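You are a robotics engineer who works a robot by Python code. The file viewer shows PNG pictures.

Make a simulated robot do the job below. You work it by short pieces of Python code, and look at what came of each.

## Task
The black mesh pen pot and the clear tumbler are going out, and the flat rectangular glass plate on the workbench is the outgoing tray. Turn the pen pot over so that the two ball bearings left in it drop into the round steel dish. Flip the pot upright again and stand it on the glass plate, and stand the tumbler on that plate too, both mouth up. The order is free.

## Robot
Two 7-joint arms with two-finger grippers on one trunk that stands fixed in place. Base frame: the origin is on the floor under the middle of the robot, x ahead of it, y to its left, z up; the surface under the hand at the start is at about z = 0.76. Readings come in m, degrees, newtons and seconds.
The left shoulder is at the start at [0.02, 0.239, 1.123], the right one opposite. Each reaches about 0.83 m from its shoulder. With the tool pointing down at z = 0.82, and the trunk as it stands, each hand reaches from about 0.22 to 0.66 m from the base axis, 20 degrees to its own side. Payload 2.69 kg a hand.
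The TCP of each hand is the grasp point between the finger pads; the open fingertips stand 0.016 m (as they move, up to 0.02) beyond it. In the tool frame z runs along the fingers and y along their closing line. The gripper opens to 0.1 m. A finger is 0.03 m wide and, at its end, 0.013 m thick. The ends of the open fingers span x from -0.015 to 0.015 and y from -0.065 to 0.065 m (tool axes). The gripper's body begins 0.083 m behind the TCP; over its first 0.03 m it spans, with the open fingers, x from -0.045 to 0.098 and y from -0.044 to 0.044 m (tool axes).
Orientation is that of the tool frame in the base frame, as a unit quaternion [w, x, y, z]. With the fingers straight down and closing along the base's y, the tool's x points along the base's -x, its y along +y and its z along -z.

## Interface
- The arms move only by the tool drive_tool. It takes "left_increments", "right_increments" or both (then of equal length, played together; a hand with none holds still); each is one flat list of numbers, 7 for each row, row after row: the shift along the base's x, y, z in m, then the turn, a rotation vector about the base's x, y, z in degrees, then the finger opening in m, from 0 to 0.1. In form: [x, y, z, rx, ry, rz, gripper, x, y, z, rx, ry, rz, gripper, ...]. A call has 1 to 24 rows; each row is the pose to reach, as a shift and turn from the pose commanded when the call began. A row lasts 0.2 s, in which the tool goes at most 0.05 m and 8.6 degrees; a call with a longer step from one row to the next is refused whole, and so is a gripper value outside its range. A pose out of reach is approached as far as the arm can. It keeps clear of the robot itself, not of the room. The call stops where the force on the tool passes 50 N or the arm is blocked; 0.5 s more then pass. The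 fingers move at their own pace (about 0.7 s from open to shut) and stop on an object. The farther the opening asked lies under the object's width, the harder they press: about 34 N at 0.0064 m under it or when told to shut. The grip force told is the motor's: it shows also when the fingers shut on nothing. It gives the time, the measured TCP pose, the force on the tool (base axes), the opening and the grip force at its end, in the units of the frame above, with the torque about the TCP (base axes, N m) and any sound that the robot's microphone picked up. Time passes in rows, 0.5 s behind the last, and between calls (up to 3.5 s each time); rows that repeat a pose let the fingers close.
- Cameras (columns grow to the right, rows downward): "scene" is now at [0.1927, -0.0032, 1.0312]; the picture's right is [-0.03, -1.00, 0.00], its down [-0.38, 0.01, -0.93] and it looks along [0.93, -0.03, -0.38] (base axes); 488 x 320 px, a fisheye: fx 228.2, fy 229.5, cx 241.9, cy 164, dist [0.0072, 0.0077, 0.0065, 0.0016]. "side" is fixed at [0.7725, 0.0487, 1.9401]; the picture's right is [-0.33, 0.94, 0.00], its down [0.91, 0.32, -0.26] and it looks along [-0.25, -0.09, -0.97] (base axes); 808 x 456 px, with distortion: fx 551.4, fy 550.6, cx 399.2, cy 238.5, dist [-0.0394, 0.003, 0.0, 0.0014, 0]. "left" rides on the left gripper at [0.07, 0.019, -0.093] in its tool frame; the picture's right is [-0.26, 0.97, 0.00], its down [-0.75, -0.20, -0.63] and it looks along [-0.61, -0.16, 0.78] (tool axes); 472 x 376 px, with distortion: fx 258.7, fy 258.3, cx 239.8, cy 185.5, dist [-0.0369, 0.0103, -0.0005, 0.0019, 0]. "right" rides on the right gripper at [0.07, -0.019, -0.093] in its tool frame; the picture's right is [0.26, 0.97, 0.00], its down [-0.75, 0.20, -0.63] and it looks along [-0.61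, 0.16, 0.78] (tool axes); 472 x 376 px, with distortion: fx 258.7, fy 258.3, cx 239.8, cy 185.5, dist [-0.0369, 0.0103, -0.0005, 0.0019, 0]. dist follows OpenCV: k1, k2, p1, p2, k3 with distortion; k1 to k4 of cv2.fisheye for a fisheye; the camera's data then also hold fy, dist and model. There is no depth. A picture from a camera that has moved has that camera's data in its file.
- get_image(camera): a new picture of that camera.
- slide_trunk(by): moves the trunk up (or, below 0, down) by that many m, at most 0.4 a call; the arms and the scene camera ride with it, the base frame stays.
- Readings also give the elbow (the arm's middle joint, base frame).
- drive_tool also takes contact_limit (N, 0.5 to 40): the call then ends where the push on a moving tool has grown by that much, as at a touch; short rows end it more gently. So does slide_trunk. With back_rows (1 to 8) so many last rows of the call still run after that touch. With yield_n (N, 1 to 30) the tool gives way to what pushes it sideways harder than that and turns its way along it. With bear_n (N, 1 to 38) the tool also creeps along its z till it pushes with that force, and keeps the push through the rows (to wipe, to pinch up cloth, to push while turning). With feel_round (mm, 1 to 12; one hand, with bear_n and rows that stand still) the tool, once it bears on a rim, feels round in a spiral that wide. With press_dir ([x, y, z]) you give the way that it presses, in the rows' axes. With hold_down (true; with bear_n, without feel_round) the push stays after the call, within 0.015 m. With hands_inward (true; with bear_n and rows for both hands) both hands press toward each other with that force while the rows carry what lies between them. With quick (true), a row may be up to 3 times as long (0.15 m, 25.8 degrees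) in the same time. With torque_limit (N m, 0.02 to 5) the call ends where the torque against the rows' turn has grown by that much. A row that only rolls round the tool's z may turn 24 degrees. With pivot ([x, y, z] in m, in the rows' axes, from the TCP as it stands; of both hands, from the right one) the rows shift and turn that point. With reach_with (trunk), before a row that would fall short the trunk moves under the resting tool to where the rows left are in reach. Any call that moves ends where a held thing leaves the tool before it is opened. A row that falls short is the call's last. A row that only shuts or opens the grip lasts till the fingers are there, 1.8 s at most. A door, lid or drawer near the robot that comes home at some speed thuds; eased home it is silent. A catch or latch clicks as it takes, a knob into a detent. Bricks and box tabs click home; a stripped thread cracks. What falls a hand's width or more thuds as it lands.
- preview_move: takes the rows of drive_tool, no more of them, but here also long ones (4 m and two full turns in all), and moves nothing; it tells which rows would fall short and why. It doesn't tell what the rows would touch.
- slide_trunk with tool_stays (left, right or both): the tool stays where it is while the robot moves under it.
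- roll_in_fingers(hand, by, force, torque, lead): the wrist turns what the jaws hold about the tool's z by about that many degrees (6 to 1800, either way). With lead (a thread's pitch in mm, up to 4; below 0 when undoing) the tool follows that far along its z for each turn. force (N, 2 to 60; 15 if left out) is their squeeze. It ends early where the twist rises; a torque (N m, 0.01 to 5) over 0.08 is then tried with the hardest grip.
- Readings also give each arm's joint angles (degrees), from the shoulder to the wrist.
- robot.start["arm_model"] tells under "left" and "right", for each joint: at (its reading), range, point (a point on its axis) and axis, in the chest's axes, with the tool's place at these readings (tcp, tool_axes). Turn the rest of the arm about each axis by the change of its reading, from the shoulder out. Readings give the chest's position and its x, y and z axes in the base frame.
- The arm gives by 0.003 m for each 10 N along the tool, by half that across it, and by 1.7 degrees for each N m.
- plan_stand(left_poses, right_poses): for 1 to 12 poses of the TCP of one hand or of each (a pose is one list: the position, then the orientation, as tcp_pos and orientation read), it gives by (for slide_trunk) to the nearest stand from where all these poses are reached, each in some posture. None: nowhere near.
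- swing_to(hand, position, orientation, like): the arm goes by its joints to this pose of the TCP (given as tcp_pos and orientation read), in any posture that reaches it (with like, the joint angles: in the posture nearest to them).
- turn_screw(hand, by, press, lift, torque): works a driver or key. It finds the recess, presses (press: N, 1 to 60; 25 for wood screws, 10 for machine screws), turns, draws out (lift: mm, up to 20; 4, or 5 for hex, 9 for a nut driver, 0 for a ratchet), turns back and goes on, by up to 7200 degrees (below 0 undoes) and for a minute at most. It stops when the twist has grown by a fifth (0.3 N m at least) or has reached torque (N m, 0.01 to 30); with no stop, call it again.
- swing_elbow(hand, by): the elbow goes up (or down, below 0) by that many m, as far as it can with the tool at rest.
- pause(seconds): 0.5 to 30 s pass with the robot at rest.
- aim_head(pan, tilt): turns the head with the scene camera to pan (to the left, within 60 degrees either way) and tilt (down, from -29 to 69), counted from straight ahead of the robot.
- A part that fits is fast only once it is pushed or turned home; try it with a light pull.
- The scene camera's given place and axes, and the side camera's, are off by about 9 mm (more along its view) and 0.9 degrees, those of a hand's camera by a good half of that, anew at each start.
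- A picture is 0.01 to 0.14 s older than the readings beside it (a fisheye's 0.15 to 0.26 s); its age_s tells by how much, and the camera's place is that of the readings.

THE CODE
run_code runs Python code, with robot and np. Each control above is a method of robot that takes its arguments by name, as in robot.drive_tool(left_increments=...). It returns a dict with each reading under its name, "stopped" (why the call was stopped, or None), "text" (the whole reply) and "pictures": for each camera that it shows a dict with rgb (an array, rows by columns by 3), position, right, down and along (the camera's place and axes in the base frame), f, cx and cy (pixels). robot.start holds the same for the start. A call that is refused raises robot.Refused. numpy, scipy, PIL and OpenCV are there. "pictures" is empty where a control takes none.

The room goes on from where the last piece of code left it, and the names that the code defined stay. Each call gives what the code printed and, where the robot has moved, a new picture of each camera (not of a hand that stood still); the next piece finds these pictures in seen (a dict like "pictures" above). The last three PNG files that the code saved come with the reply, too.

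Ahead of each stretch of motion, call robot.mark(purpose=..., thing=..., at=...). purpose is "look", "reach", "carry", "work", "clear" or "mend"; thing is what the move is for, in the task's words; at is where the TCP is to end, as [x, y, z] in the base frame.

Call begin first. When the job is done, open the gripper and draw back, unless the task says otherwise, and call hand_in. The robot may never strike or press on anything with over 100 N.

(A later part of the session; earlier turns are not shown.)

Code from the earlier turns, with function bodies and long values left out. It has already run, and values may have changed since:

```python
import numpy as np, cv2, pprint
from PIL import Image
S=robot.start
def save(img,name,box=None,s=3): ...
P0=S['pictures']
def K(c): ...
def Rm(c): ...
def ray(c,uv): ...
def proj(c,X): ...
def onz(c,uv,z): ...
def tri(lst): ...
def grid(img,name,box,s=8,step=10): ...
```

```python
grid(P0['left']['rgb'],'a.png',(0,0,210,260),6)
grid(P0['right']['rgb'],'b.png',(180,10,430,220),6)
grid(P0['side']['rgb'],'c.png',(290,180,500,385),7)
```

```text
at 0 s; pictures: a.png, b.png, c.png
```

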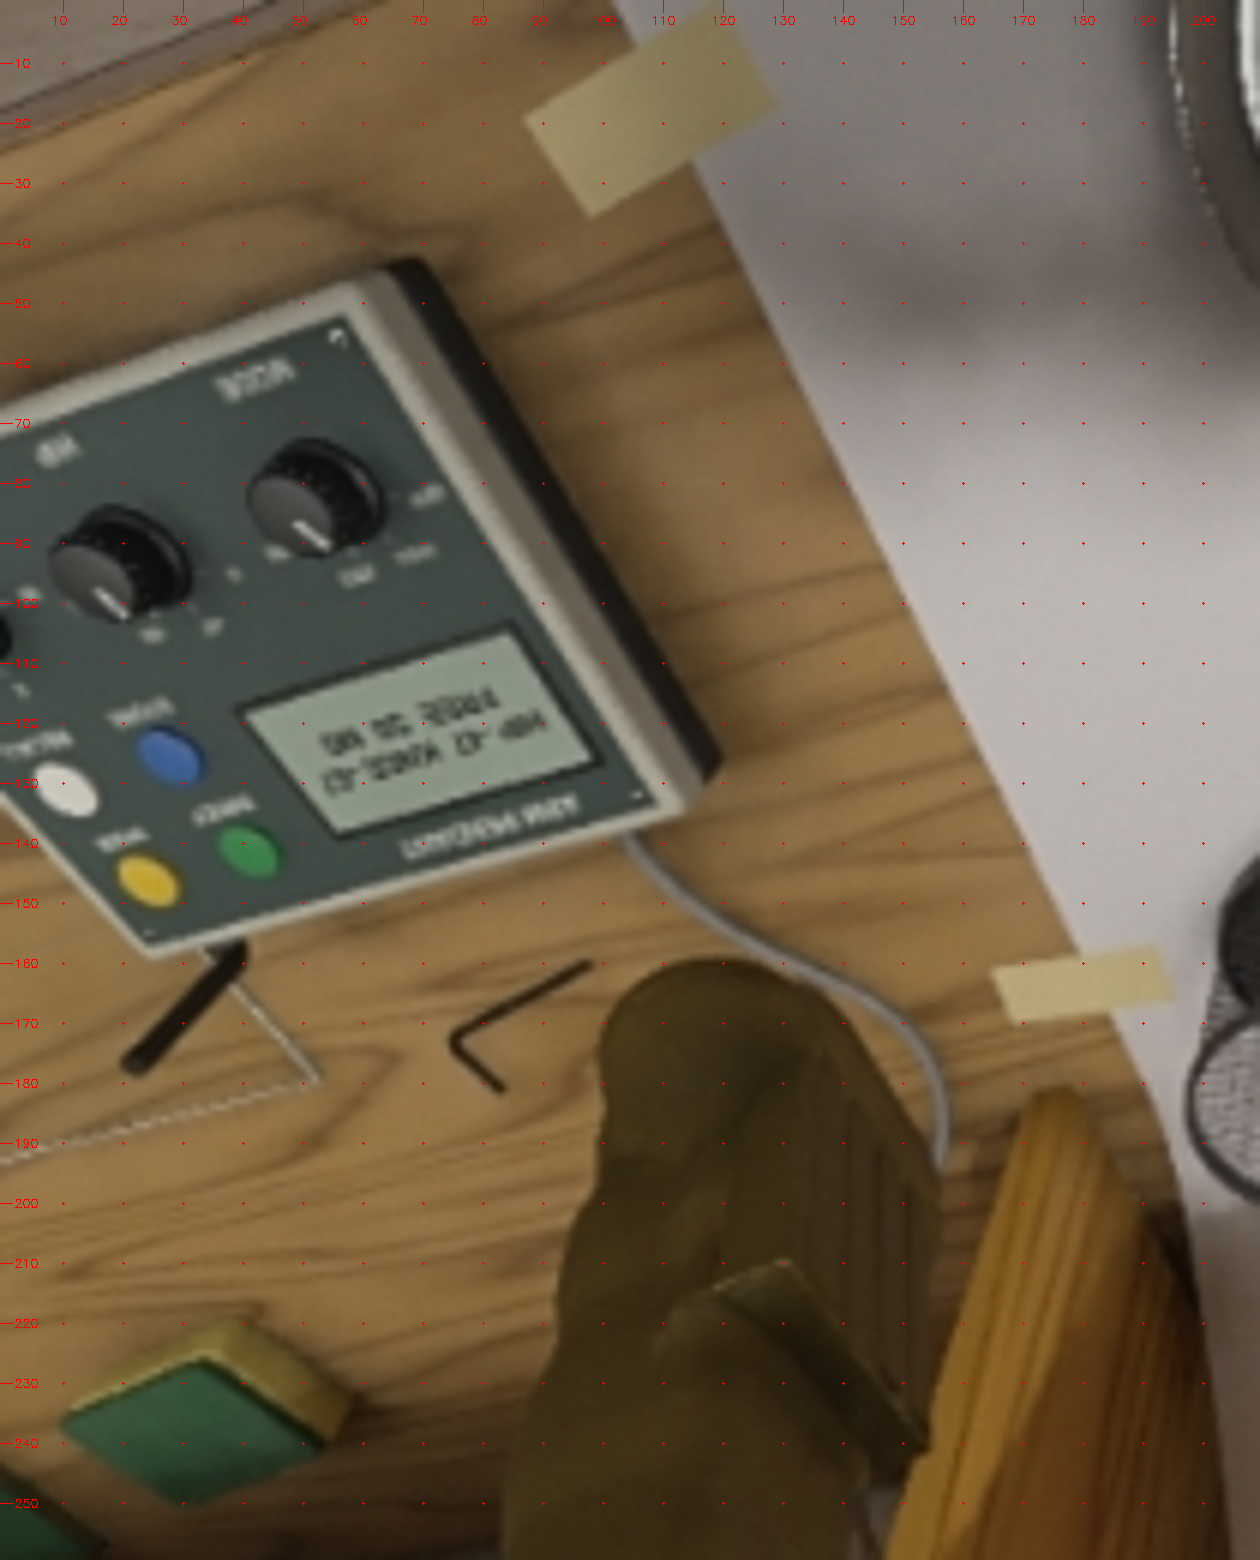

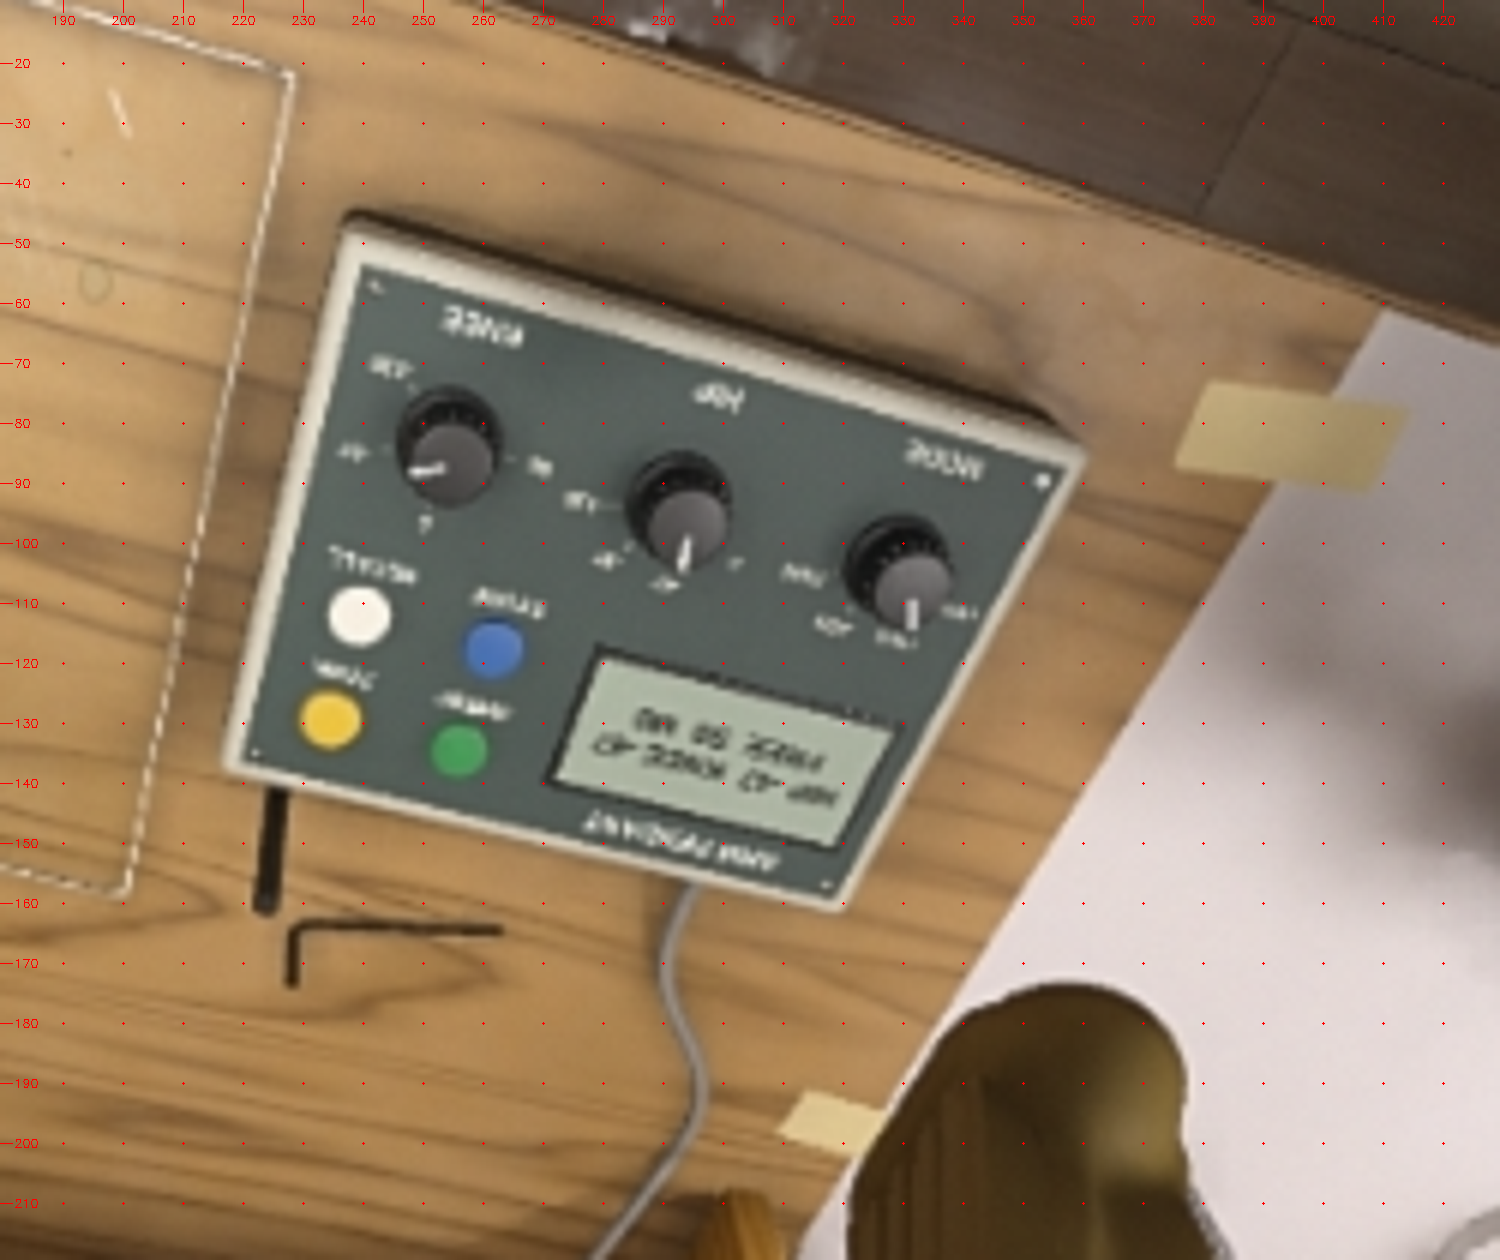

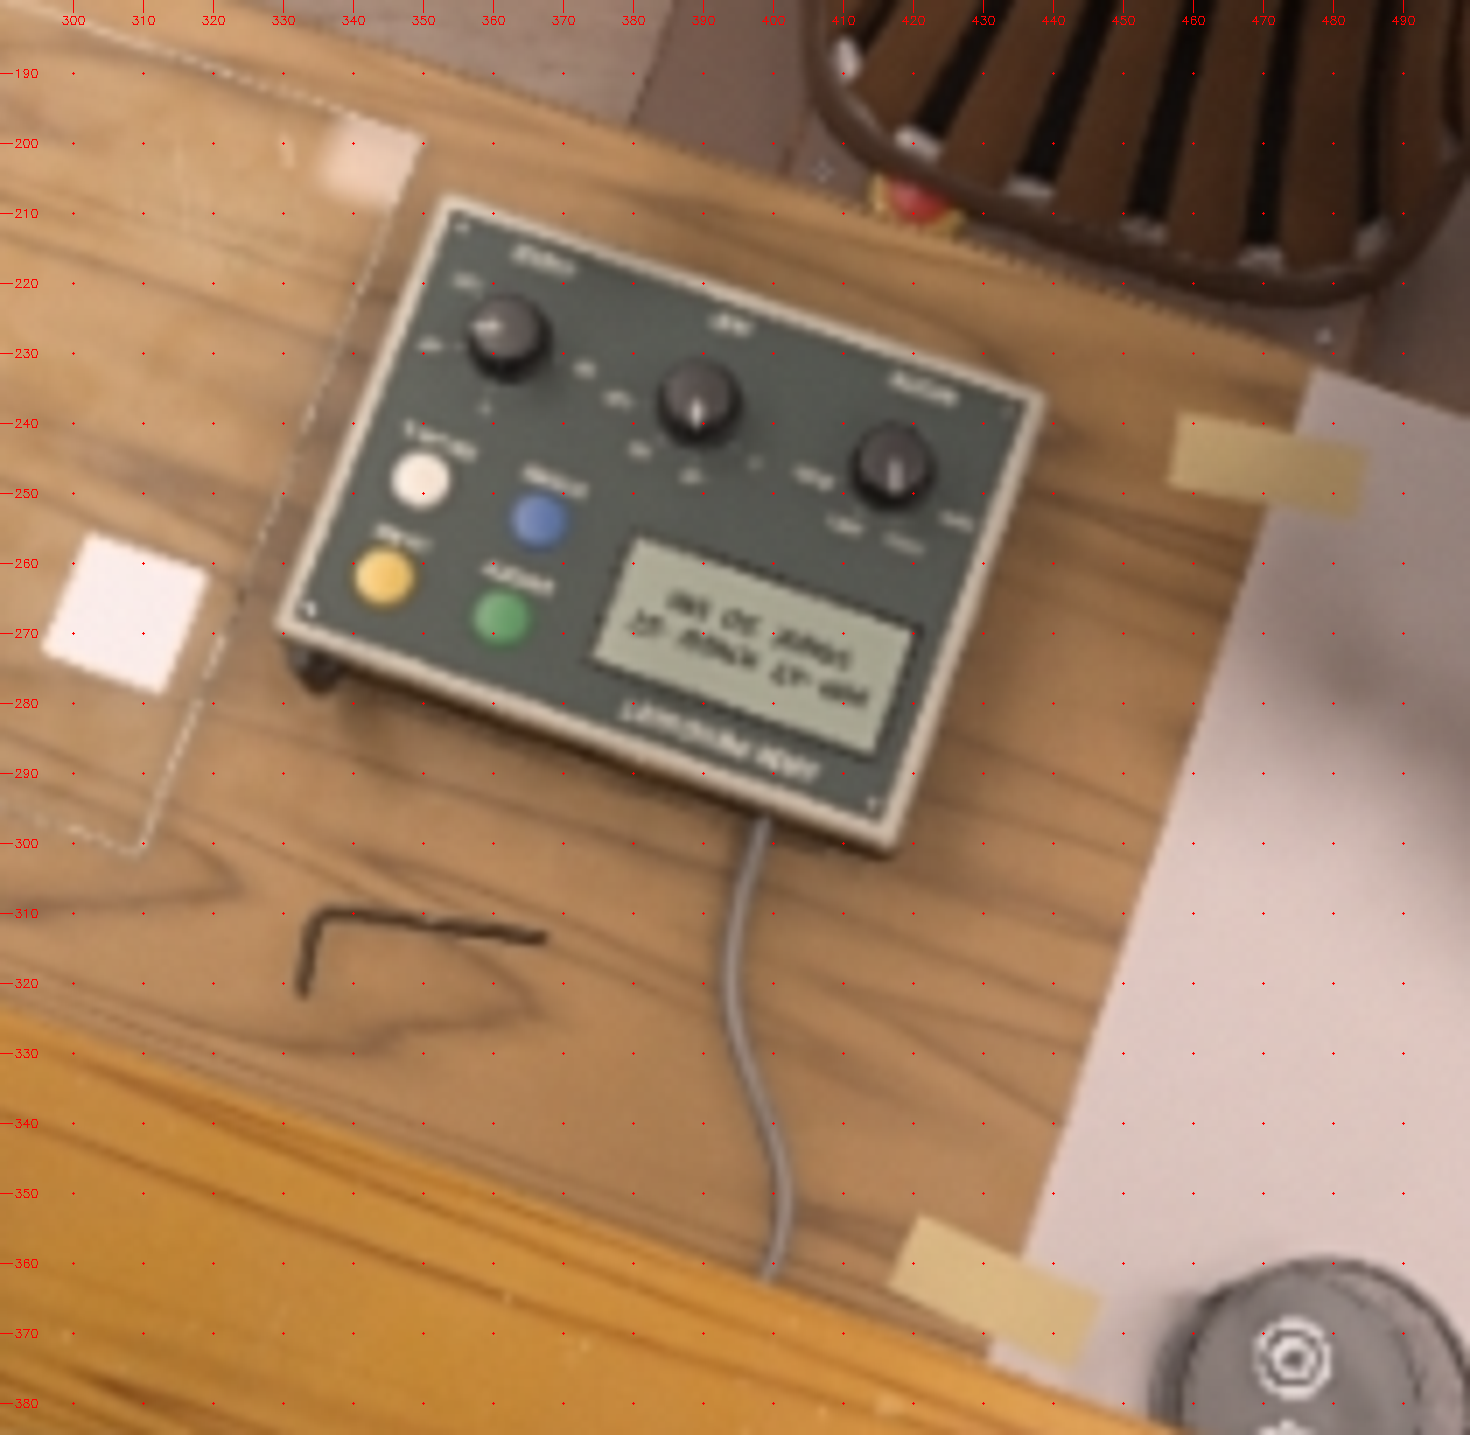

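```python
from scipy.optimize import least_squares
from scipy.spatial.transform import Rotation as Rot
obs={
'white':dict(side=(349.6,248.1),right=(239.3,112.2),left=(10.8,131),scene=(311.9,209.7)),
'blue':dict(side=(366.5,253.8),right=(261.7,117.7),left=(27.8,125.7),scene=(292.3,211.3)),
'yellow':dict(side=(344.4,261.8),right=(234.5,129.5),left=(24.3,146.3),scene=(306.9,201.1)),
'green':dict(side=(361.1,267.8),right=(256,134.5),left=(40.8,141.5),scene=(288.5,202.3)),
'dnr':dict(side=(380.4,256.4),right=(279.7,119),left=(40,118.7),scene=(277.1,214.5)),
'dnl':dict(side=(420.1,269.6),right=(328.3,131.7),left=(84.2,104.5),scene=(227.5,216.5)),
'dfl':dict(side=(414.4,286.9),right=(318.3,150.7),left=(98.5,126.3),scene=(227.9,204.1)),
'dfr':dict(side=(374.1,273.4),right=(271.8,139.3),left=(56,138),scene=(273.7,203.1)),
'hexl':dict(side=(367.6,313.5),right=(263.3,164.5),left=(98,160.2)),
'hexs':dict(side=(332.8,321.8),right=(228.2,174.2),left=(83.5,181.3),scene=(284.3,189.9)),
't1nr':dict(side=(457.8,238.5),right=(380.8,73),left=(86.7,19.3),scene=(192.5,276.6)),
't1fr':dict(side=(456.5,248.8),right=(375.3,87.2),left=(98,35.8),scene=(192.4,265.4)),
't1nl':dict(side=(484.8,243.8),right=(414.7,77.7),scene=(154.6,278.5)),
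't1fl':dict(side=(483.4,253.6),right=(407.5,91.5),left=(129.3,16.5),scene=(155.2,267.8)),
't2nr':dict(side=(420.9,353.1),right=(313.8,191.2),left=(164.8,161),scene=(206.5,193.2)),
't2fr':dict(side=(416.4,362.8),right=(309.2,198.2),left=(168.3,170.3),scene=(206.4,188.6)),
't2nl':dict(side=(447.1,365.1),left=(192.3,157),scene=(182.8,192.5)),
't2fl':dict(side=(443.1,374.9),left=(195.5,166),scene=(183.8,188.2)),
'pnl':dict(side=(349.6,199.2),right=(228.3,21.8),scene=(354.7,265.5)),
'pfl':dict(side=(309.6,301.6),right=(200.8,158.7),left=(52.8,179.3),scene=(311.3,193.3)),
'pnr':dict(side=(208.8,151.8),scene=(473.5,231.7)),
'pfr':dict(side=(162.8,248),right=(13.8,118.5),scene=(413.9,185.7)),
}
def cv_(pts,box,s): return [(box[0]+x/s-.5,box[1]+y/s-.5) for x,y in pts]
circ={
'pot_rim':dict(scene=cv_([(843,200),(900,162),(980,148),(1055,162),(1040,195),(980,220),(900,229)],(20,130),7),
   side=cv_([(480,719),(550,742),(595,800),(605,860),(585,925),(400,742),(357,810)],(400,240),6),
   left=cv_([(290,1110),(320,1040),(420,1002),(520,1035),(559,1115),(520,1182),(430,1209),(330,1177)],(150,0),6)),
'pot_base':dict(scene=cv_([(900,459),(960,474),(1030,463),(1080,437)],(20,130),7),
   left=cv_([(440,831),(370,853),(330,900),(510,855),(548,900)],(150,0),6)),
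'tum_rim':dict(scene=cv_([(378,257),(440,256),(490,241),(550,210),(400,218)],(20,130),7),
   side=cv_([(1100,903),(1170,925),(1220,990),(1230,1050),(1200,1120),(1030,925),(988,1000),(1000,1080)],(400,240),6),
   left=cv_([(1160,789),(1080,815),(1020,870),(994,940),(1030,1010),(1110,1035)],(150,0),6),
   right=cv_([(1310,757),(1340,727),(1400,711),(1350,778)],(0,0),3)),
'tum_base':dict(scene=cv_([(445,460),(480,472),(540,460),(590,425)],(20,130),7),
   side=cv_([(925,1010),(940,960),(990,926),(935,1060)],(400,240),6),
   left=cv_([(1080,659),(1010,680),(960,725),(943,780)],(150,0),6)),
'dish_rim':dict(scene=cv_([(121,780),(160,690),(280,600),(400,552),(480,543),(570,565),(617,630),(580,730),(450,830),(330,872),(250,880),(160,855)],(20,130),7),
   side=cv_([(1185,330),(1160,430),(1080,505),(970,528),(860,498),(785,410),(760,290),(790,190),(1110,165),(1165,245)],(400,240),6),
   left=cv_([(272,30),(310,220),(410,345),(510,398),(610,413),(750,385),(880,270),(940,140),(958,30)],(150,0),6)),
}
cams=['scene','side','left','right']
def adj(c,p):
    c=dict(c);R=Rot.from_rotvec(p[3:]).as_matrix()@Rm(c)
    U,_,Vt=np.linalg.svd(R);R=U@Vt
    c['position']=c['position']+p[:3];c['right'],c['down'],c['along']=R.T;return c
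names=list(obs);cn=list(circ)
X0=np.array([tri([(P0[k],uv) for k,uv in obs[n].items()])[0] for n in names])
C0=np.array([[.75,.2,.86,.04],[.75,.2,.76,.04],[.75,.4,.86,.04],[.75,.4,.76,.035],[.5,.3,.8,.07]])
th=np.linspace(0,2*np.pi,721)
def circ3(c): return np.c_[c[0]+c[3]*np.cos(th),c[1]+c[3]*np.sin(th),np.full(len(th),c[2])]
def cres(cam,c,pts):
    d=ray(cam,np.array(pts)); t=(c[2]-cam['position'][2])/d[:,2]; Q=cam['position']+d*t[:,None]
    sg=np.sign(np.hypot(Q[:,0]-c[0],Q[:,1]-c[1])-c[3])
    uv=proj(cam,circ3(c)); a=uv[:-1];b=uv[1:]-a
    out=[]
    for p,s in zip(np.array(pts),sg):
        t=np.clip(((p-a)*b).sum(1)/(b*b).sum(1),0,1); out.append(s*np.linalg.norm(a+b*t[:,None]-p,axis=1).min())
    return out
def res(v):
    cp=v[:24].reshape(4,6);X=v[24:24+3*len(names)].reshape(-1,3);C=v[24+3*len(names):-1].reshape(-1,4);zt=v[-1]
    cc={k:adj(P0[k],cp[i]) for i,k in enumerate(cams)};r=[]
    for n,x in zip(names,X):
        for k,uv in obs[n].items(): r+=list((proj(cc[k],x)-uv)/0.5)
        if n[0]=='t': r.append((x[2]-zt)/0.0005)
    for n,c in zip(cn,C):
        for k,pts in circ[n].items(): r+=list(np.array(cres(cc[k],c,pts))/0.6)
        if 'base' in n: r.append((c[2]-zt)/0.001)
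    for i,k in enumerate(cams):
        f=1 if i<2 else .55
        r+=list(cp[i,:3]/(0.006*f))+list(cp[i,3:]/np.radians(.55*f))
    return np.array(r)
v0=np.r_[np.zeros(24),X0.ravel(),C0.ravel(),.76]
sol=least_squares(res,v0,x_scale=0.01,loss='soft_l1',max_nfev=40);v=sol.x
cp=v[:24].reshape(4,6);X=v[24:24+3*len(names)].reshape(-1,3);C=v[24+3*len(names):-1].reshape(-1,4)
np.set_printoptions(precision=4,suppress=True)
print(np.sqrt((sol.fun**2).mean()),v[-1]);print(cp[:,:3],np.degrees(cp[:,3:]))
for n,x in zip(names,X):print(n,x)
for n,x in zip(cn,C):print(n,x)
CC={k:adj(P0[k],cp[i]) for i,k in enumerate(cams)}
```

```text
0.4677839264402393 0.7563362599251379
[[ 0.0081  0.0015  0.0003]
 [ 0.0025  0.0002 -0.0028]
 [ 0.0008  0.0009  0.002 ]
 [-0.0061 -0.0015 -0.0011]] [[ 0.157  -0.1419 -0.931 ]
 [-0.1024 -0.0178  0.3112]
 [-0.0678 -0.5412  0.2109]
 [-0.0494  0.0927  0.0061]]
white [ 0.5415 -0.1482  0.7989]
blue [ 0.5411 -0.11    0.799 ]
yellow [ 0.5733 -0.148   0.799 ]
green [ 0.5731 -0.1101  0.799 ]
dnr [ 0.5361 -0.0804  0.7977]
dnl [0.5355 0.0086 0.7976]
dfl [0.5752 0.0088 0.7982]
dfr [ 0.5754 -0.0803  0.7972]
hexl [ 0.6557 -0.067   0.7572]
hexs [ 0.6969 -0.1313  0.7588]
t1nr [0.4319 0.0635 0.7563]
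t1fr [0.4554 0.0673 0.7564]
t1nl [0.4234 0.1229 0.7564]
t1fl [0.4462 0.1267 0.7563]
t2nr [0.6958 0.0665 0.7562]
t2fr [0.7183 0.065  0.7564]
t2nl [0.701  0.1264 0.7562]
t2fl [0.723  0.1254 0.7564]
pnl [ 0.4267 -0.1959  0.7585]
pfl [ 0.6731 -0.1944  0.7592]
pnr [ 0.4278 -0.5466  0.7612]
pfr [ 0.6733 -0.5469  0.7602]
pot_rim [0.7137 0.1882 0.8503 0.0397]
pot_base [0.7137 0.1884 0.7564 0.0393]
tum_rim [0.7017 0.3935 0.8471 0.0389]
tum_base [0.7022 0.3942 0.7564 0.0344]
dish_rim [0.4815 0.302  0.797  0.0749]
at 0 s; pictures: none, as the robot has not moved
```

```python
def T(**k):
    X,e=tri([(CC[c],uv) for c,uv in k.items()]);return X,e
print('antenna top',T(scene=(307.3,173.8),right=(223.3,160.5),left=(21.8,176.5),side=(335,274.5)))
print('knob knee',T(right=(254.3,86.3),side=(361.7,226.7),scene=(316,218)))
print('knob mode',T(right=(331.5,107.3),side=(416.8,244.8),left=(47,84)))
print('pend nr',T(right=(237,52),side=(353,207.5),scene=(342.7,239.5)))
print('pend fr',T(right=(217,137.5),side=(328.7,268.8),left=(24.5,159),scene=(314,195.5)))
print('pend fl',T(right=(319,161),side=(417,300.5),left=(113,135),scene=(220.5,199.3)))
print('frame far top',T(scene=(49,171),side=(633,385),left=(396,98)))
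print('frame near top',T(scene=(29,187),side=(639.5,343),left=(396,28)))
print('frame far bot',T(scene=(59,202),side=(616,386),left=(371,80)))
print('frame near bot',T(scene=(41,221),side=(623,347),left=(370,19)))
print('divider foot',onz(CC['scene'],(207.5,183),.756),onz(CC['left'],(175,180.5),.756))
# shelf front top edge: side cam line points, scene cam
for z in (.93,.95,.97,.99):
    print(z,onz(CC['side'],(440,378),z),onz(CC['side'],(590,431),z),onz(CC['scene'],(200,83.5),z),onz(CC['scene'],(100,94),z))
print('table edge',onz(CC['side'],(476.9,232.1),.756),onz(CC['side'],(148,122),.756))
def quat(R):
    q=Rot.from_matrix(R).as_quat();return [q[3],q[0],q[1],q[2]]
def ori(yaw,p,roll=0):
    R0=np.diag([-1.,1,-1])
    return Rot.from_euler('z',yaw,degrees=True).as_matrix()@Rot.from_euler('y',p-90,degrees=True).as_matrix()@R0@Rot.from_euler('z',roll,degrees=True).as_matrix()
for pos in [(0.49,-0.26,0.82),(0.59,-0.26,0.82),(0.49,-0.36,0.82),(0.49,-0.31,0.82)]:
    for p in (30,45,60):
        o=[]
        for yaw in (-45,-60,-75,-90):
            r=robot.plan_stand(left_poses=[list(pos)+quat(ori(yaw,p))]); o.append(r.get('by'))
        print(pos,p,o)
print(r)
```

```text
antenna top (array([ 0.6112, -0.154 ,  0.8411]), [array([-0.6,  0.2]), array([ 1.8, -0.1]), array([0.8, 0.3]), array([-2.1, -1.1])])
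knob knee (array([ 0.4919, -0.138 ,  0.8148]), [array([0.3, 1.2]), array([ 0.1, -0.2]), array([0.6, 0.6])])
knob mode (array([ 0.4899, -0.0146,  0.8142]), [array([-0.3, -0.2]), array([ 0.3, -0.4]), array([0.5, 0.7])])
pend nr (array([ 0.4542, -0.1745,  0.7966]), [array([ 0.3, -1. ]), array([-0.3,  0.3]), array([-0.2, -0.4])])
pend fr (array([ 0.5981, -0.1734,  0.7959]), [array([0.2, 0.3]), array([0.4, 0.2]), array([-0. ,  0.3]), array([0.6, 0.3])])
pend fl (array([0.5985, 0.0228, 0.7947]), [array([0.4, 0.7]), array([-0.3, -0.5]), array([ 0.5, -0.1]), array([0.5, 0.4])])
frame far top (array([0.6256, 0.4689, 0.8521]), [array([-0.3, -0.3]), array([0.1, 0.6]), array([-1.1, -0.5])])
frame near top (array([0.5405, 0.4632, 0.848 ]), [array([-0.3,  0.4]), array([ 0.1, -0.6]), array([-0.4,  2.2])])
frame far bot (array([0.6277, 0.4704, 0.762 ]), [array([-0.1, -0.6]), array([-0.1,  1. ]), array([-0.6, -1.7])])
frame near bot (array([0.5412, 0.4675, 0.7568]), [array([0.1, 0.1]), array([ 0.5, -0.2]), array([-0.4,  0.6])])
divider foot [0.752  0.0666 0.756 ] [0.7488 0.0668 0.756 ]
0.93 [0.7375 0.1104 0.93  ] [0.7363 0.3856 0.93  ] [3.7772 0.4789 0.93  ] [3.2869 1.9386 0.93  ]
0.95 [0.7382 0.1092 0.95  ] [0.7371 0.3789 0.95  ] [3.0726 0.3842 0.95  ] [2.6789 1.5563 0.95  ]
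0.97 [0.7389 0.108  0.97  ] [0.7379 0.3722 0.97  ] [2.3679 0.2895 0.97  ] [2.0708 1.1741 0.97  ]
0.99 [0.7397 0.1068 0.99  ] [0.7386 0.3655 0.99  ] [1.6633 0.1948 0.99  ] [1.4628 0.7918 0.99  ]
table edge [0.4037 0.0984 0.756 ] [ 0.4043 -0.7209  0.756 ]
(0.49, -0.26, 0.82) 30 [None, -0.1, -0.1, -0.1]
(0.49, -0.26, 0.82) 45 [-0.2, None, 0.0, None]
(0.49, -0.26, 0.82) 60 [None, None, None, None]
(0.59, -0.26, 0.82) 30 [None, None, None, None]
(0.59, -0.26, 0.82) 45 [None, None, None, None]
(0.59, -0.26, 0.82) 60 [None, None, None, None]
(0.49, -0.36, 0.82) 30 [None, None, None, None]
(0.49, -0.36, 0.82) 45 [None, None, None, None]
(0.49, -0.36, 0.82) 60 [None, None, None, None]
(0.49, -0.31, 0.82) 30 [None, None, -0.1, None]
(0.49, -0.31, 0.82) 45 [None, None, None, None]
(0.49, -0.31, 0.82) 60 [None, None, None, None]
{'stopped': None, 'text': 'by: None', 'by': None, 'pictures': {}}
at 0 s; pictures: scene, side
```

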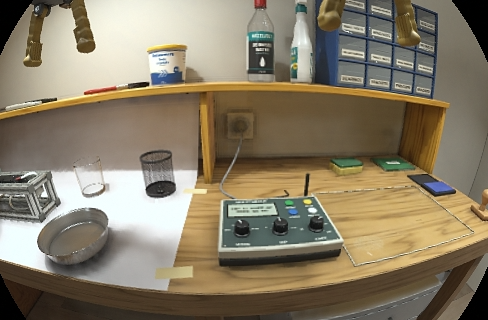

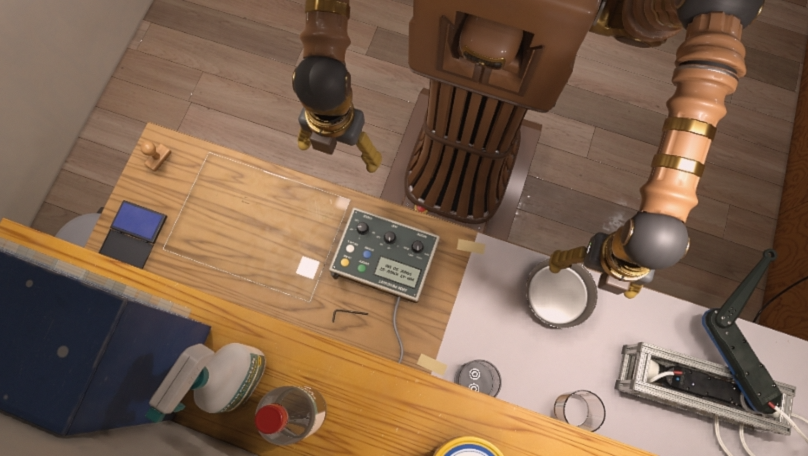

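```python
def onx(c,uv,x):
    d=ray(c,uv); return c['position']+d*(x-c['position'][0])/d[0]
print('shelf',onx(CC['scene'],(200,84),.738),onx(CC['scene'],(200,92),.738))
def Rq(q): return Rot.from_quat([q[1],q[2],q[3],q[0]]).as_matrix()
cmd={h:[np.array(S[h+'_tcp_pos']),Rq(S[h+'_orientation'])] for h in('left','right')}
def rows(h,poses):
    p0,R0=cmd[h];o=[]
    for p,R,g in poses: o+=list(np.array(p)-p0)+list(np.degrees(Rot.from_matrix(R@R0.T).as_rotvec()))+[g]
    return [float(x) for x in o]
POT=np.array([.7137,.1883]);TUM=np.array([.702,.394]);DISH=np.array([.4815,.302]);ZT=.7563
for sg in(1,-1):
  for yaw in (0,-25,20):
    ps=[((.63,.19,.87),ori(0,35),.1),((.714,.188,.808),ori(0,35),.1),((.66,.2,.88),ori(0,33),.1)]
    for ph,p in[(30,22),(60,10),(90,0),(120,-5),(145,-10),(165,-10)]:
        ps.append(((.50,.30-sg*.04,.88),ori(yaw,p,sg*ph),.1))
    r=robot.preview_move(left_increments=rows('left',ps));print(sg,yaw,ori(0,0,sg*90)[:,0].round(1),r['text'])
ps=[((.47,.07,.92),ori(40,50),.1),((.53,.14,.82),ori(40,50),.1),((.52,.1,.95),ori(35,50),.1),((.53,-.2,.95),ori(10,50),.1),((.55,-.44,.82),ori(0,50),.1)]
print(robot.preview_move(right_increments=rows('right',ps))['text'])
```

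```text
shelf [0.738  0.0706 1.0151] [0.738  0.0712 0.9963]
1 0 [-0.  1. -0.] every row is in reach
1 -25 [-0.  1. -0.] left hand would fall short: row 9 (row 9: joint 3, 5 at its end (1 is at the shoulder); short by 0.002 m and 40.0 degrees; another posture of the arm reaches the last pose; with reach_with the robot looks for a place from which the rows are in reach)
1 20 [-0.  1. -0.] every row is in reach
-1 0 [-0. -1. -0.] every row is in reach
-1 -25 [-0. -1. -0.] every row is in reach
-1 20 [-0. -1. -0.] every row is in reach
every row is in reach
at 0 s; pictures: scene, side
```

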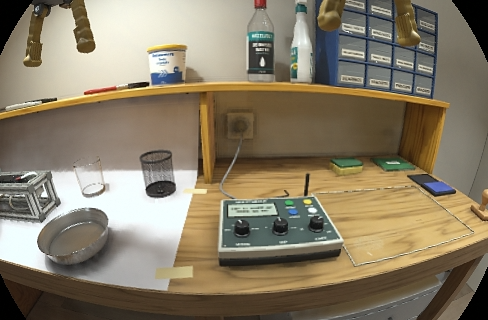

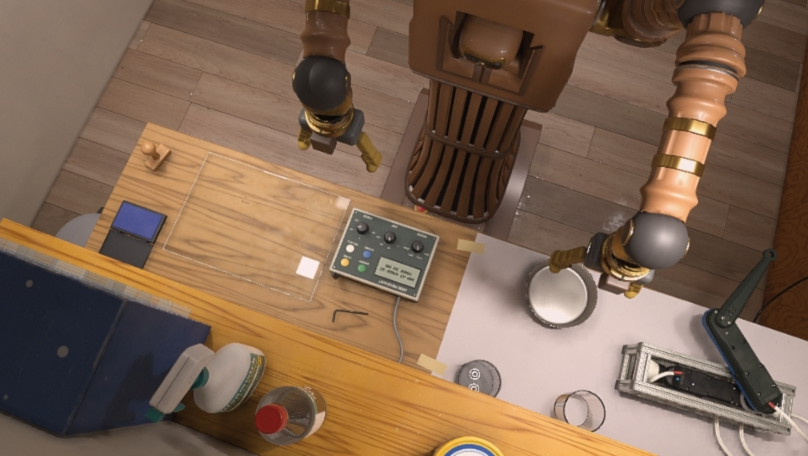

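```python
from scipy.interpolate import PchipInterpolator, CubicSpline
# state: x,y,z,yaw,pitch,roll,grip
st={'left':np.array([*S['left_tcp_pos'],0,90,0,.1]),'right':np.array([*S['right_tcp_pos'],0,90,0,.1])}
def pose(s): return (np.array(s[:3]),ori(*s[3:6]),float(np.clip(s[6],0,.1)))
def plan(s0,wps,v=.04,w=7.5,ramp=2.5,n=None):
    W=np.array([s0]+[list(x) for x in wps],float)
    def cost(a,b):
        return max(np.linalg.norm(a[:3]-b[:3])/v,np.degrees(Rot.from_matrix(ori(*a[3:6])@ori(*b[3:6]).T).magnitude())/w,1e-6)
    t=np.r_[0,np.cumsum([cost(a,b) for a,b in zip(W[:-1],W[1:])])]
    f=PchipInterpolator(t,W); tt=np.linspace(0,t[-1],300);D=f(tt)
    s=np.r_[0,np.cumsum([cost(a,b) for a,b in zip(D[:-1],D[1:])])]
    if n is None: n=int(np.ceil(s[-1]+ramp*.8))
    k=np.arange(n)+.5; sp=np.minimum(1,np.minimum(k/ramp+.1,(n-k)/ramp+.1)); u=np.cumsum(sp)/sp.sum()*s[-1]
    return [f(x) for x in np.interp(u,s,tt)]
def brief(r,hs=('left','right')):
    print('t',r['time'],'stopped',r['stopped'])
    for h in hs: print(h,{k:r[h+'_'+k] for k in('tcp_pos','orientation','force','wrist_torque','width','finger_force','joint angles','elbow') if h+'_'+k in r})
    extra=[l for l in r['text'].split('\n') if not l.startswith(('left_','right_','time','chest','head','trunk'))]
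    print(extra, r.get('chest position'))
def go(left=None,right=None,preview=False,**kw):
    d={h:p for h,p in(('left',left),('right',right)) if p is not None}
    n=max(len(p) for p in d.values()); d={h:list(p)+[p[-1]]*(n-len(p)) for h,p in d.items()}
    assert n<=24,n
    a={h+'_increments':rows(h,[pose(s) for s in p]) for h,p in d.items()}
    if preview: r=robot.preview_move(**a);print(n,r['text']);return r
    r=robot.drive_tool(**a,**kw)
    for h,p in d.items():
        st[h]=np.array(p[-1]); cmd[h]=list(pose(p[-1])[:2])
        if r['stopped']:
            st[h][:3]=r[h+'_tcp_pos']; cmd[h][0]=np.array(r[h+'_tcp_pos'])
    brief(r,d.keys()); return r
GP=np.array([*POT,.809]); zt=ori(0,35)[:,2]
pre=GP-.085*zt
path=plan(st['left'],[[.585,.205,.93,0,48,0,.1],[*pre,0,35,0,.1]])
print(np.array(path))
go(left=path,preview=True)
robot.mark(purpose='reach',thing='black mesh pen pot',at=[float(x) for x in GP])
r=go(left=path)
```

```text
[[ 0.5151  0.2716  1.1005  0.     87.9868  0.      0.1   ]
 [ 0.5185  0.2631  1.0828  0.     83.2894  0.      0.1   ]
 [ 0.5255  0.2511  1.0567  0.     76.5788  0.      0.1   ]
 [ 0.5353  0.2394  1.0294  0.     69.8682  0.      0.1   ]
 [ 0.5477  0.2282  1.0008  0.     63.1577  0.      0.1   ]
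 [ 0.5627  0.2175  0.9707  0.     56.4695  0.      0.1   ]
 [ 0.5792  0.208   0.9404  0.     50.1     0.      0.1   ]
 [ 0.5976  0.1999  0.9108  0.     44.2765  0.      0.1   ]
 [ 0.6199  0.1934  0.8837  0.     39.3561  0.      0.1   ]
 [ 0.6368  0.1897  0.8655  0.     36.2665  0.      0.1   ]
 [ 0.6441  0.1883  0.8578  0.     35.      0.      0.1   ]]
11 every row is in reach
t 3.4 stopped None
left {'tcp_pos': [0.6436, 0.1875, 0.858], 'orientation': [0.461, 0.0, 0.888, 0.0], 'force': [0.2, 0.5, 0.1], 'wrist_torque': [-0.02, -0.05, 0.01], 'width': 0.0999, 'finger_force': 0.0, 'joint angles': [117.9, -10.6, -1.6, 94.9, 6.7, 32.5, 4.5], 'elbow': [0.3134, 0.1754, 1.2446]}
["left joints allow a turn about the tool's z of: [20.0, -310.0]"] [0.0192, -0.0004, 1.1237]
at 3 s; pictures: scene, left, side
```

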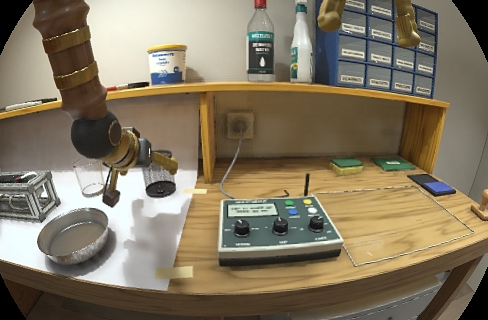

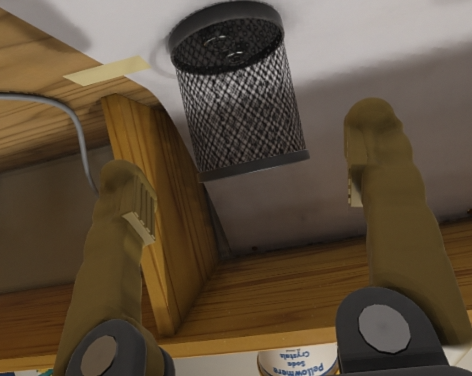

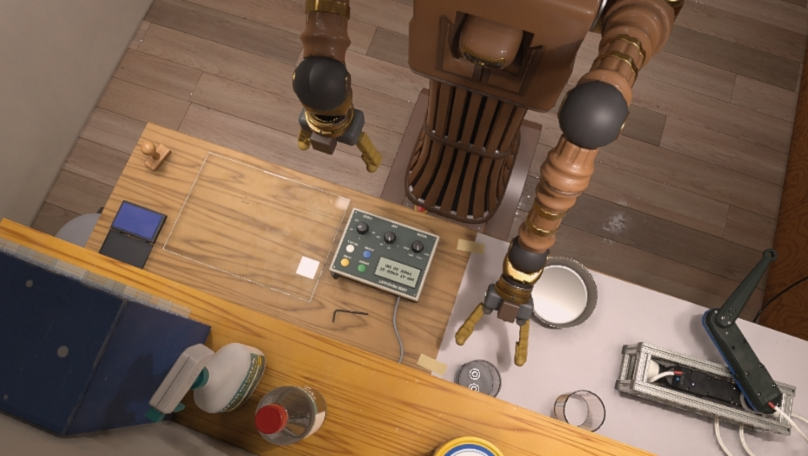

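```python
# corrections expressed in each camera's own frame
corr={}
for k in cams:
    R0=Rm(P0[k]); corr[k]=(R0.T@(CC[k]['position']-P0[k]['position']), R0.T@Rm(CC[k]))
def fix(k,c):
    c=dict(c);R0=Rm(c);c['position']=c['position']+R0@corr[k][0];R=R0@corr[k][1];c['right'],c['down'],c['along']=R.T;return c
def over(c,curves,name,box,s=5):
    im=Image.fromarray(c['rgb']).crop(box); a=np.array(im.resize((im.width*s,im.height*s),Image.BICUBIC)).copy()
    for cu in curves:
        for u,v_ in proj(c,cu[::max(1,len(cu)//90)]): cv2.circle(a,(int((u-box[0]+.5)*s),int((v_-box[1]+.5)*s)),1,(0,255,0),-1)
    Image.fromarray(a).save(name)
P1=dict(seen);L1=fix('left',P1['left'])
over(L1,[circ3(C[0]),circ3(C[1])],'a.png',(140,0,340,200),6)
grid(P1['scene']['rgb'],'b.png',(60,90,210,230),8)
grid(P1['side']['rgb'],'c.png',(440,230,570,400),7)
print(L1['position'])
```

```text
[0.526  0.2074 0.8552]
at 3 s; pictures: a.png, b.png, c.png
```

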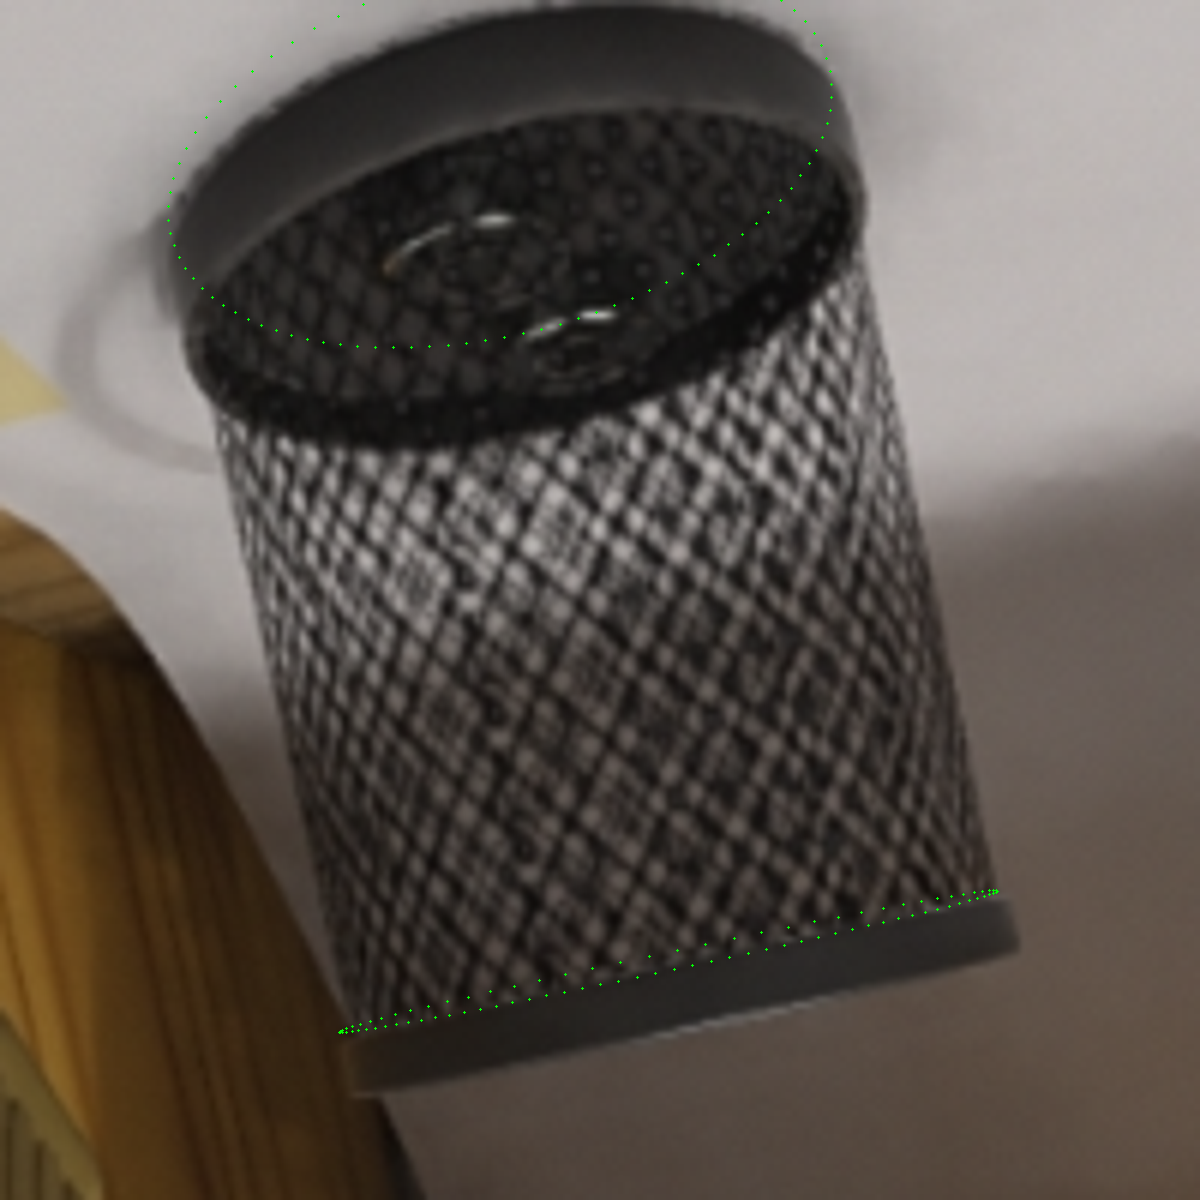

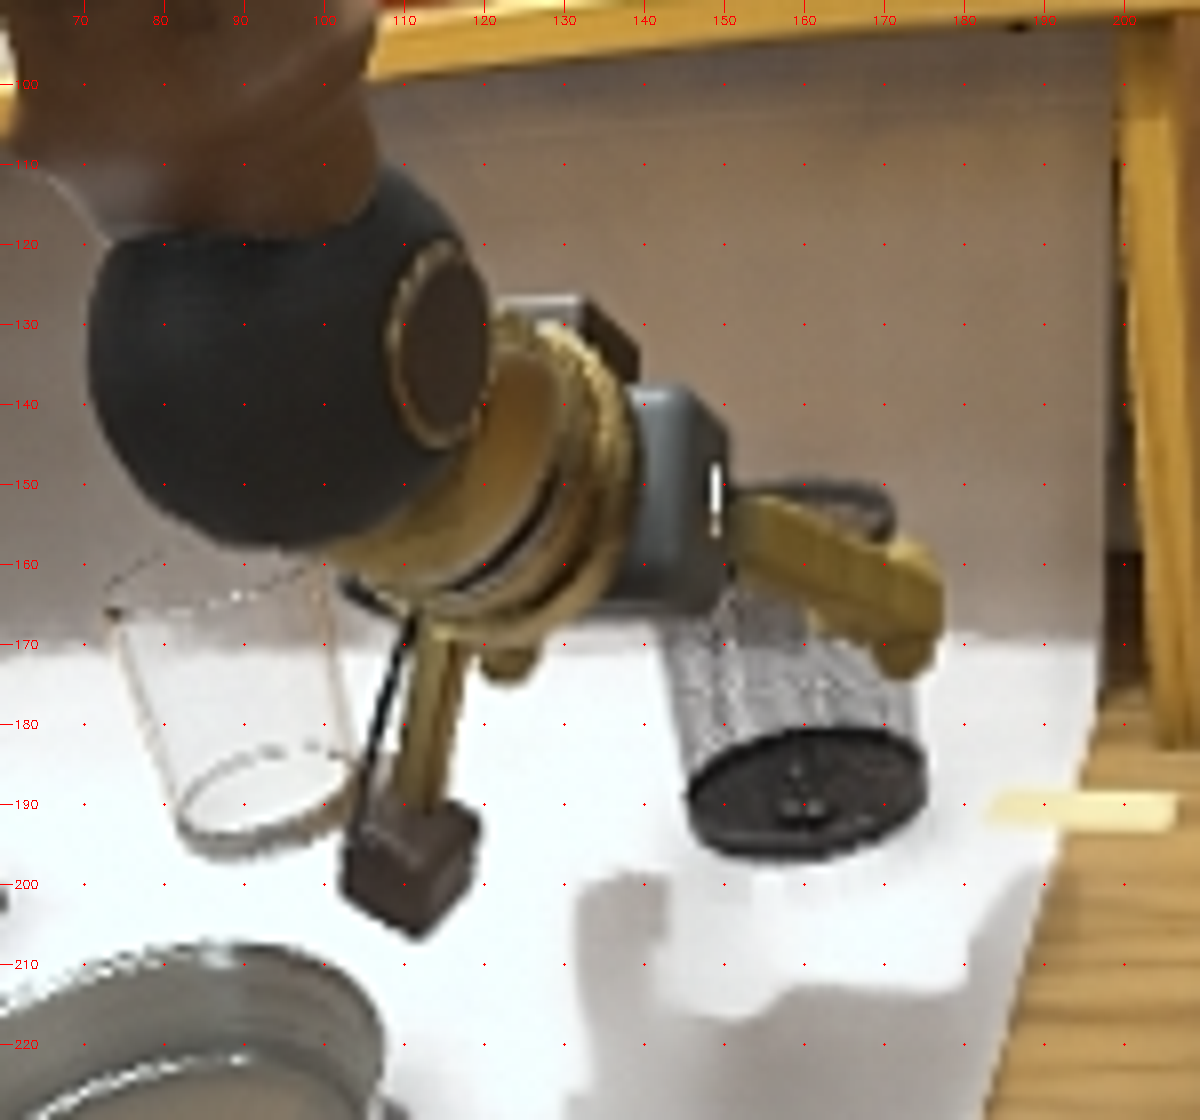

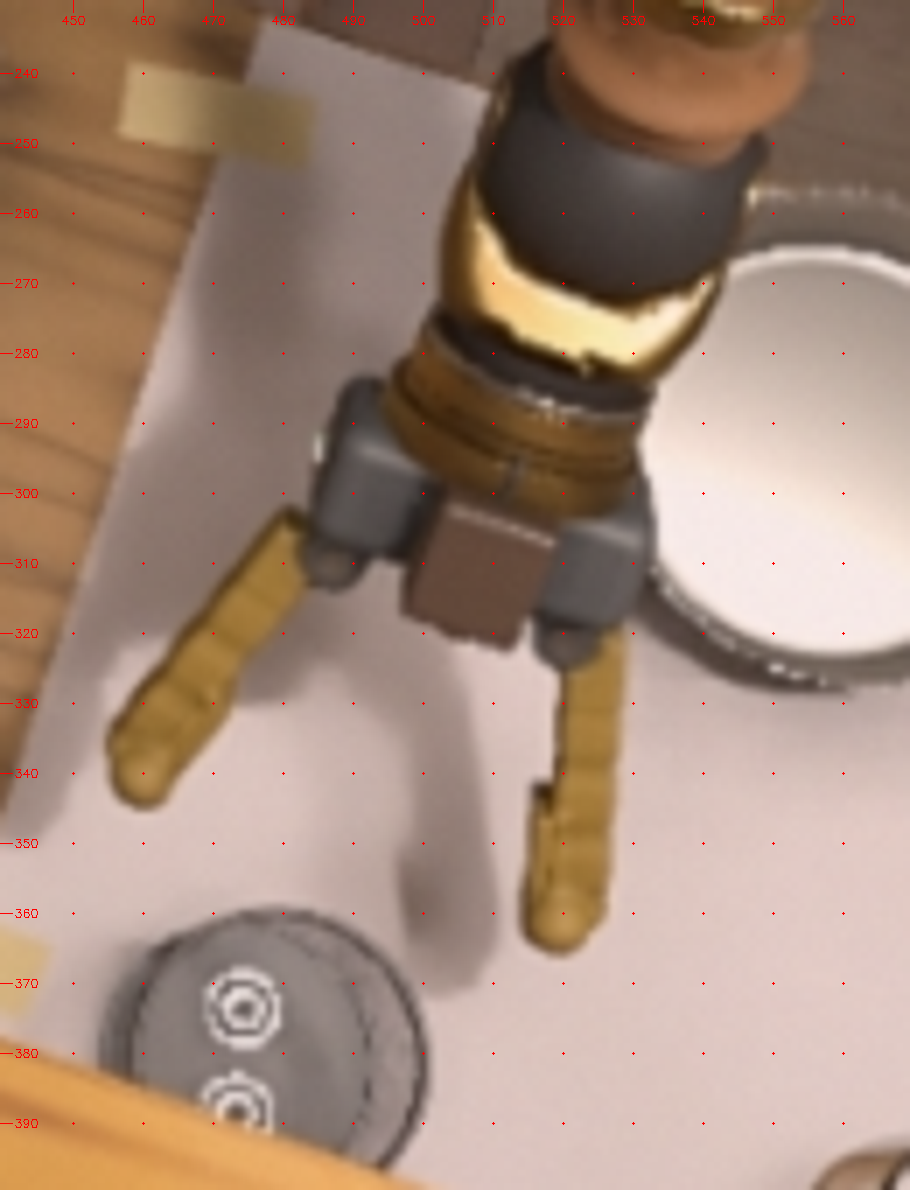

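```python
grid(P1['left']['rgb'],'a.png',(40,30,200,260),6)
grid(P1['left']['rgb'],'b.png',(300,80,450,260),6)
```

```text
at 3 s; pictures: a.png, b.png
```

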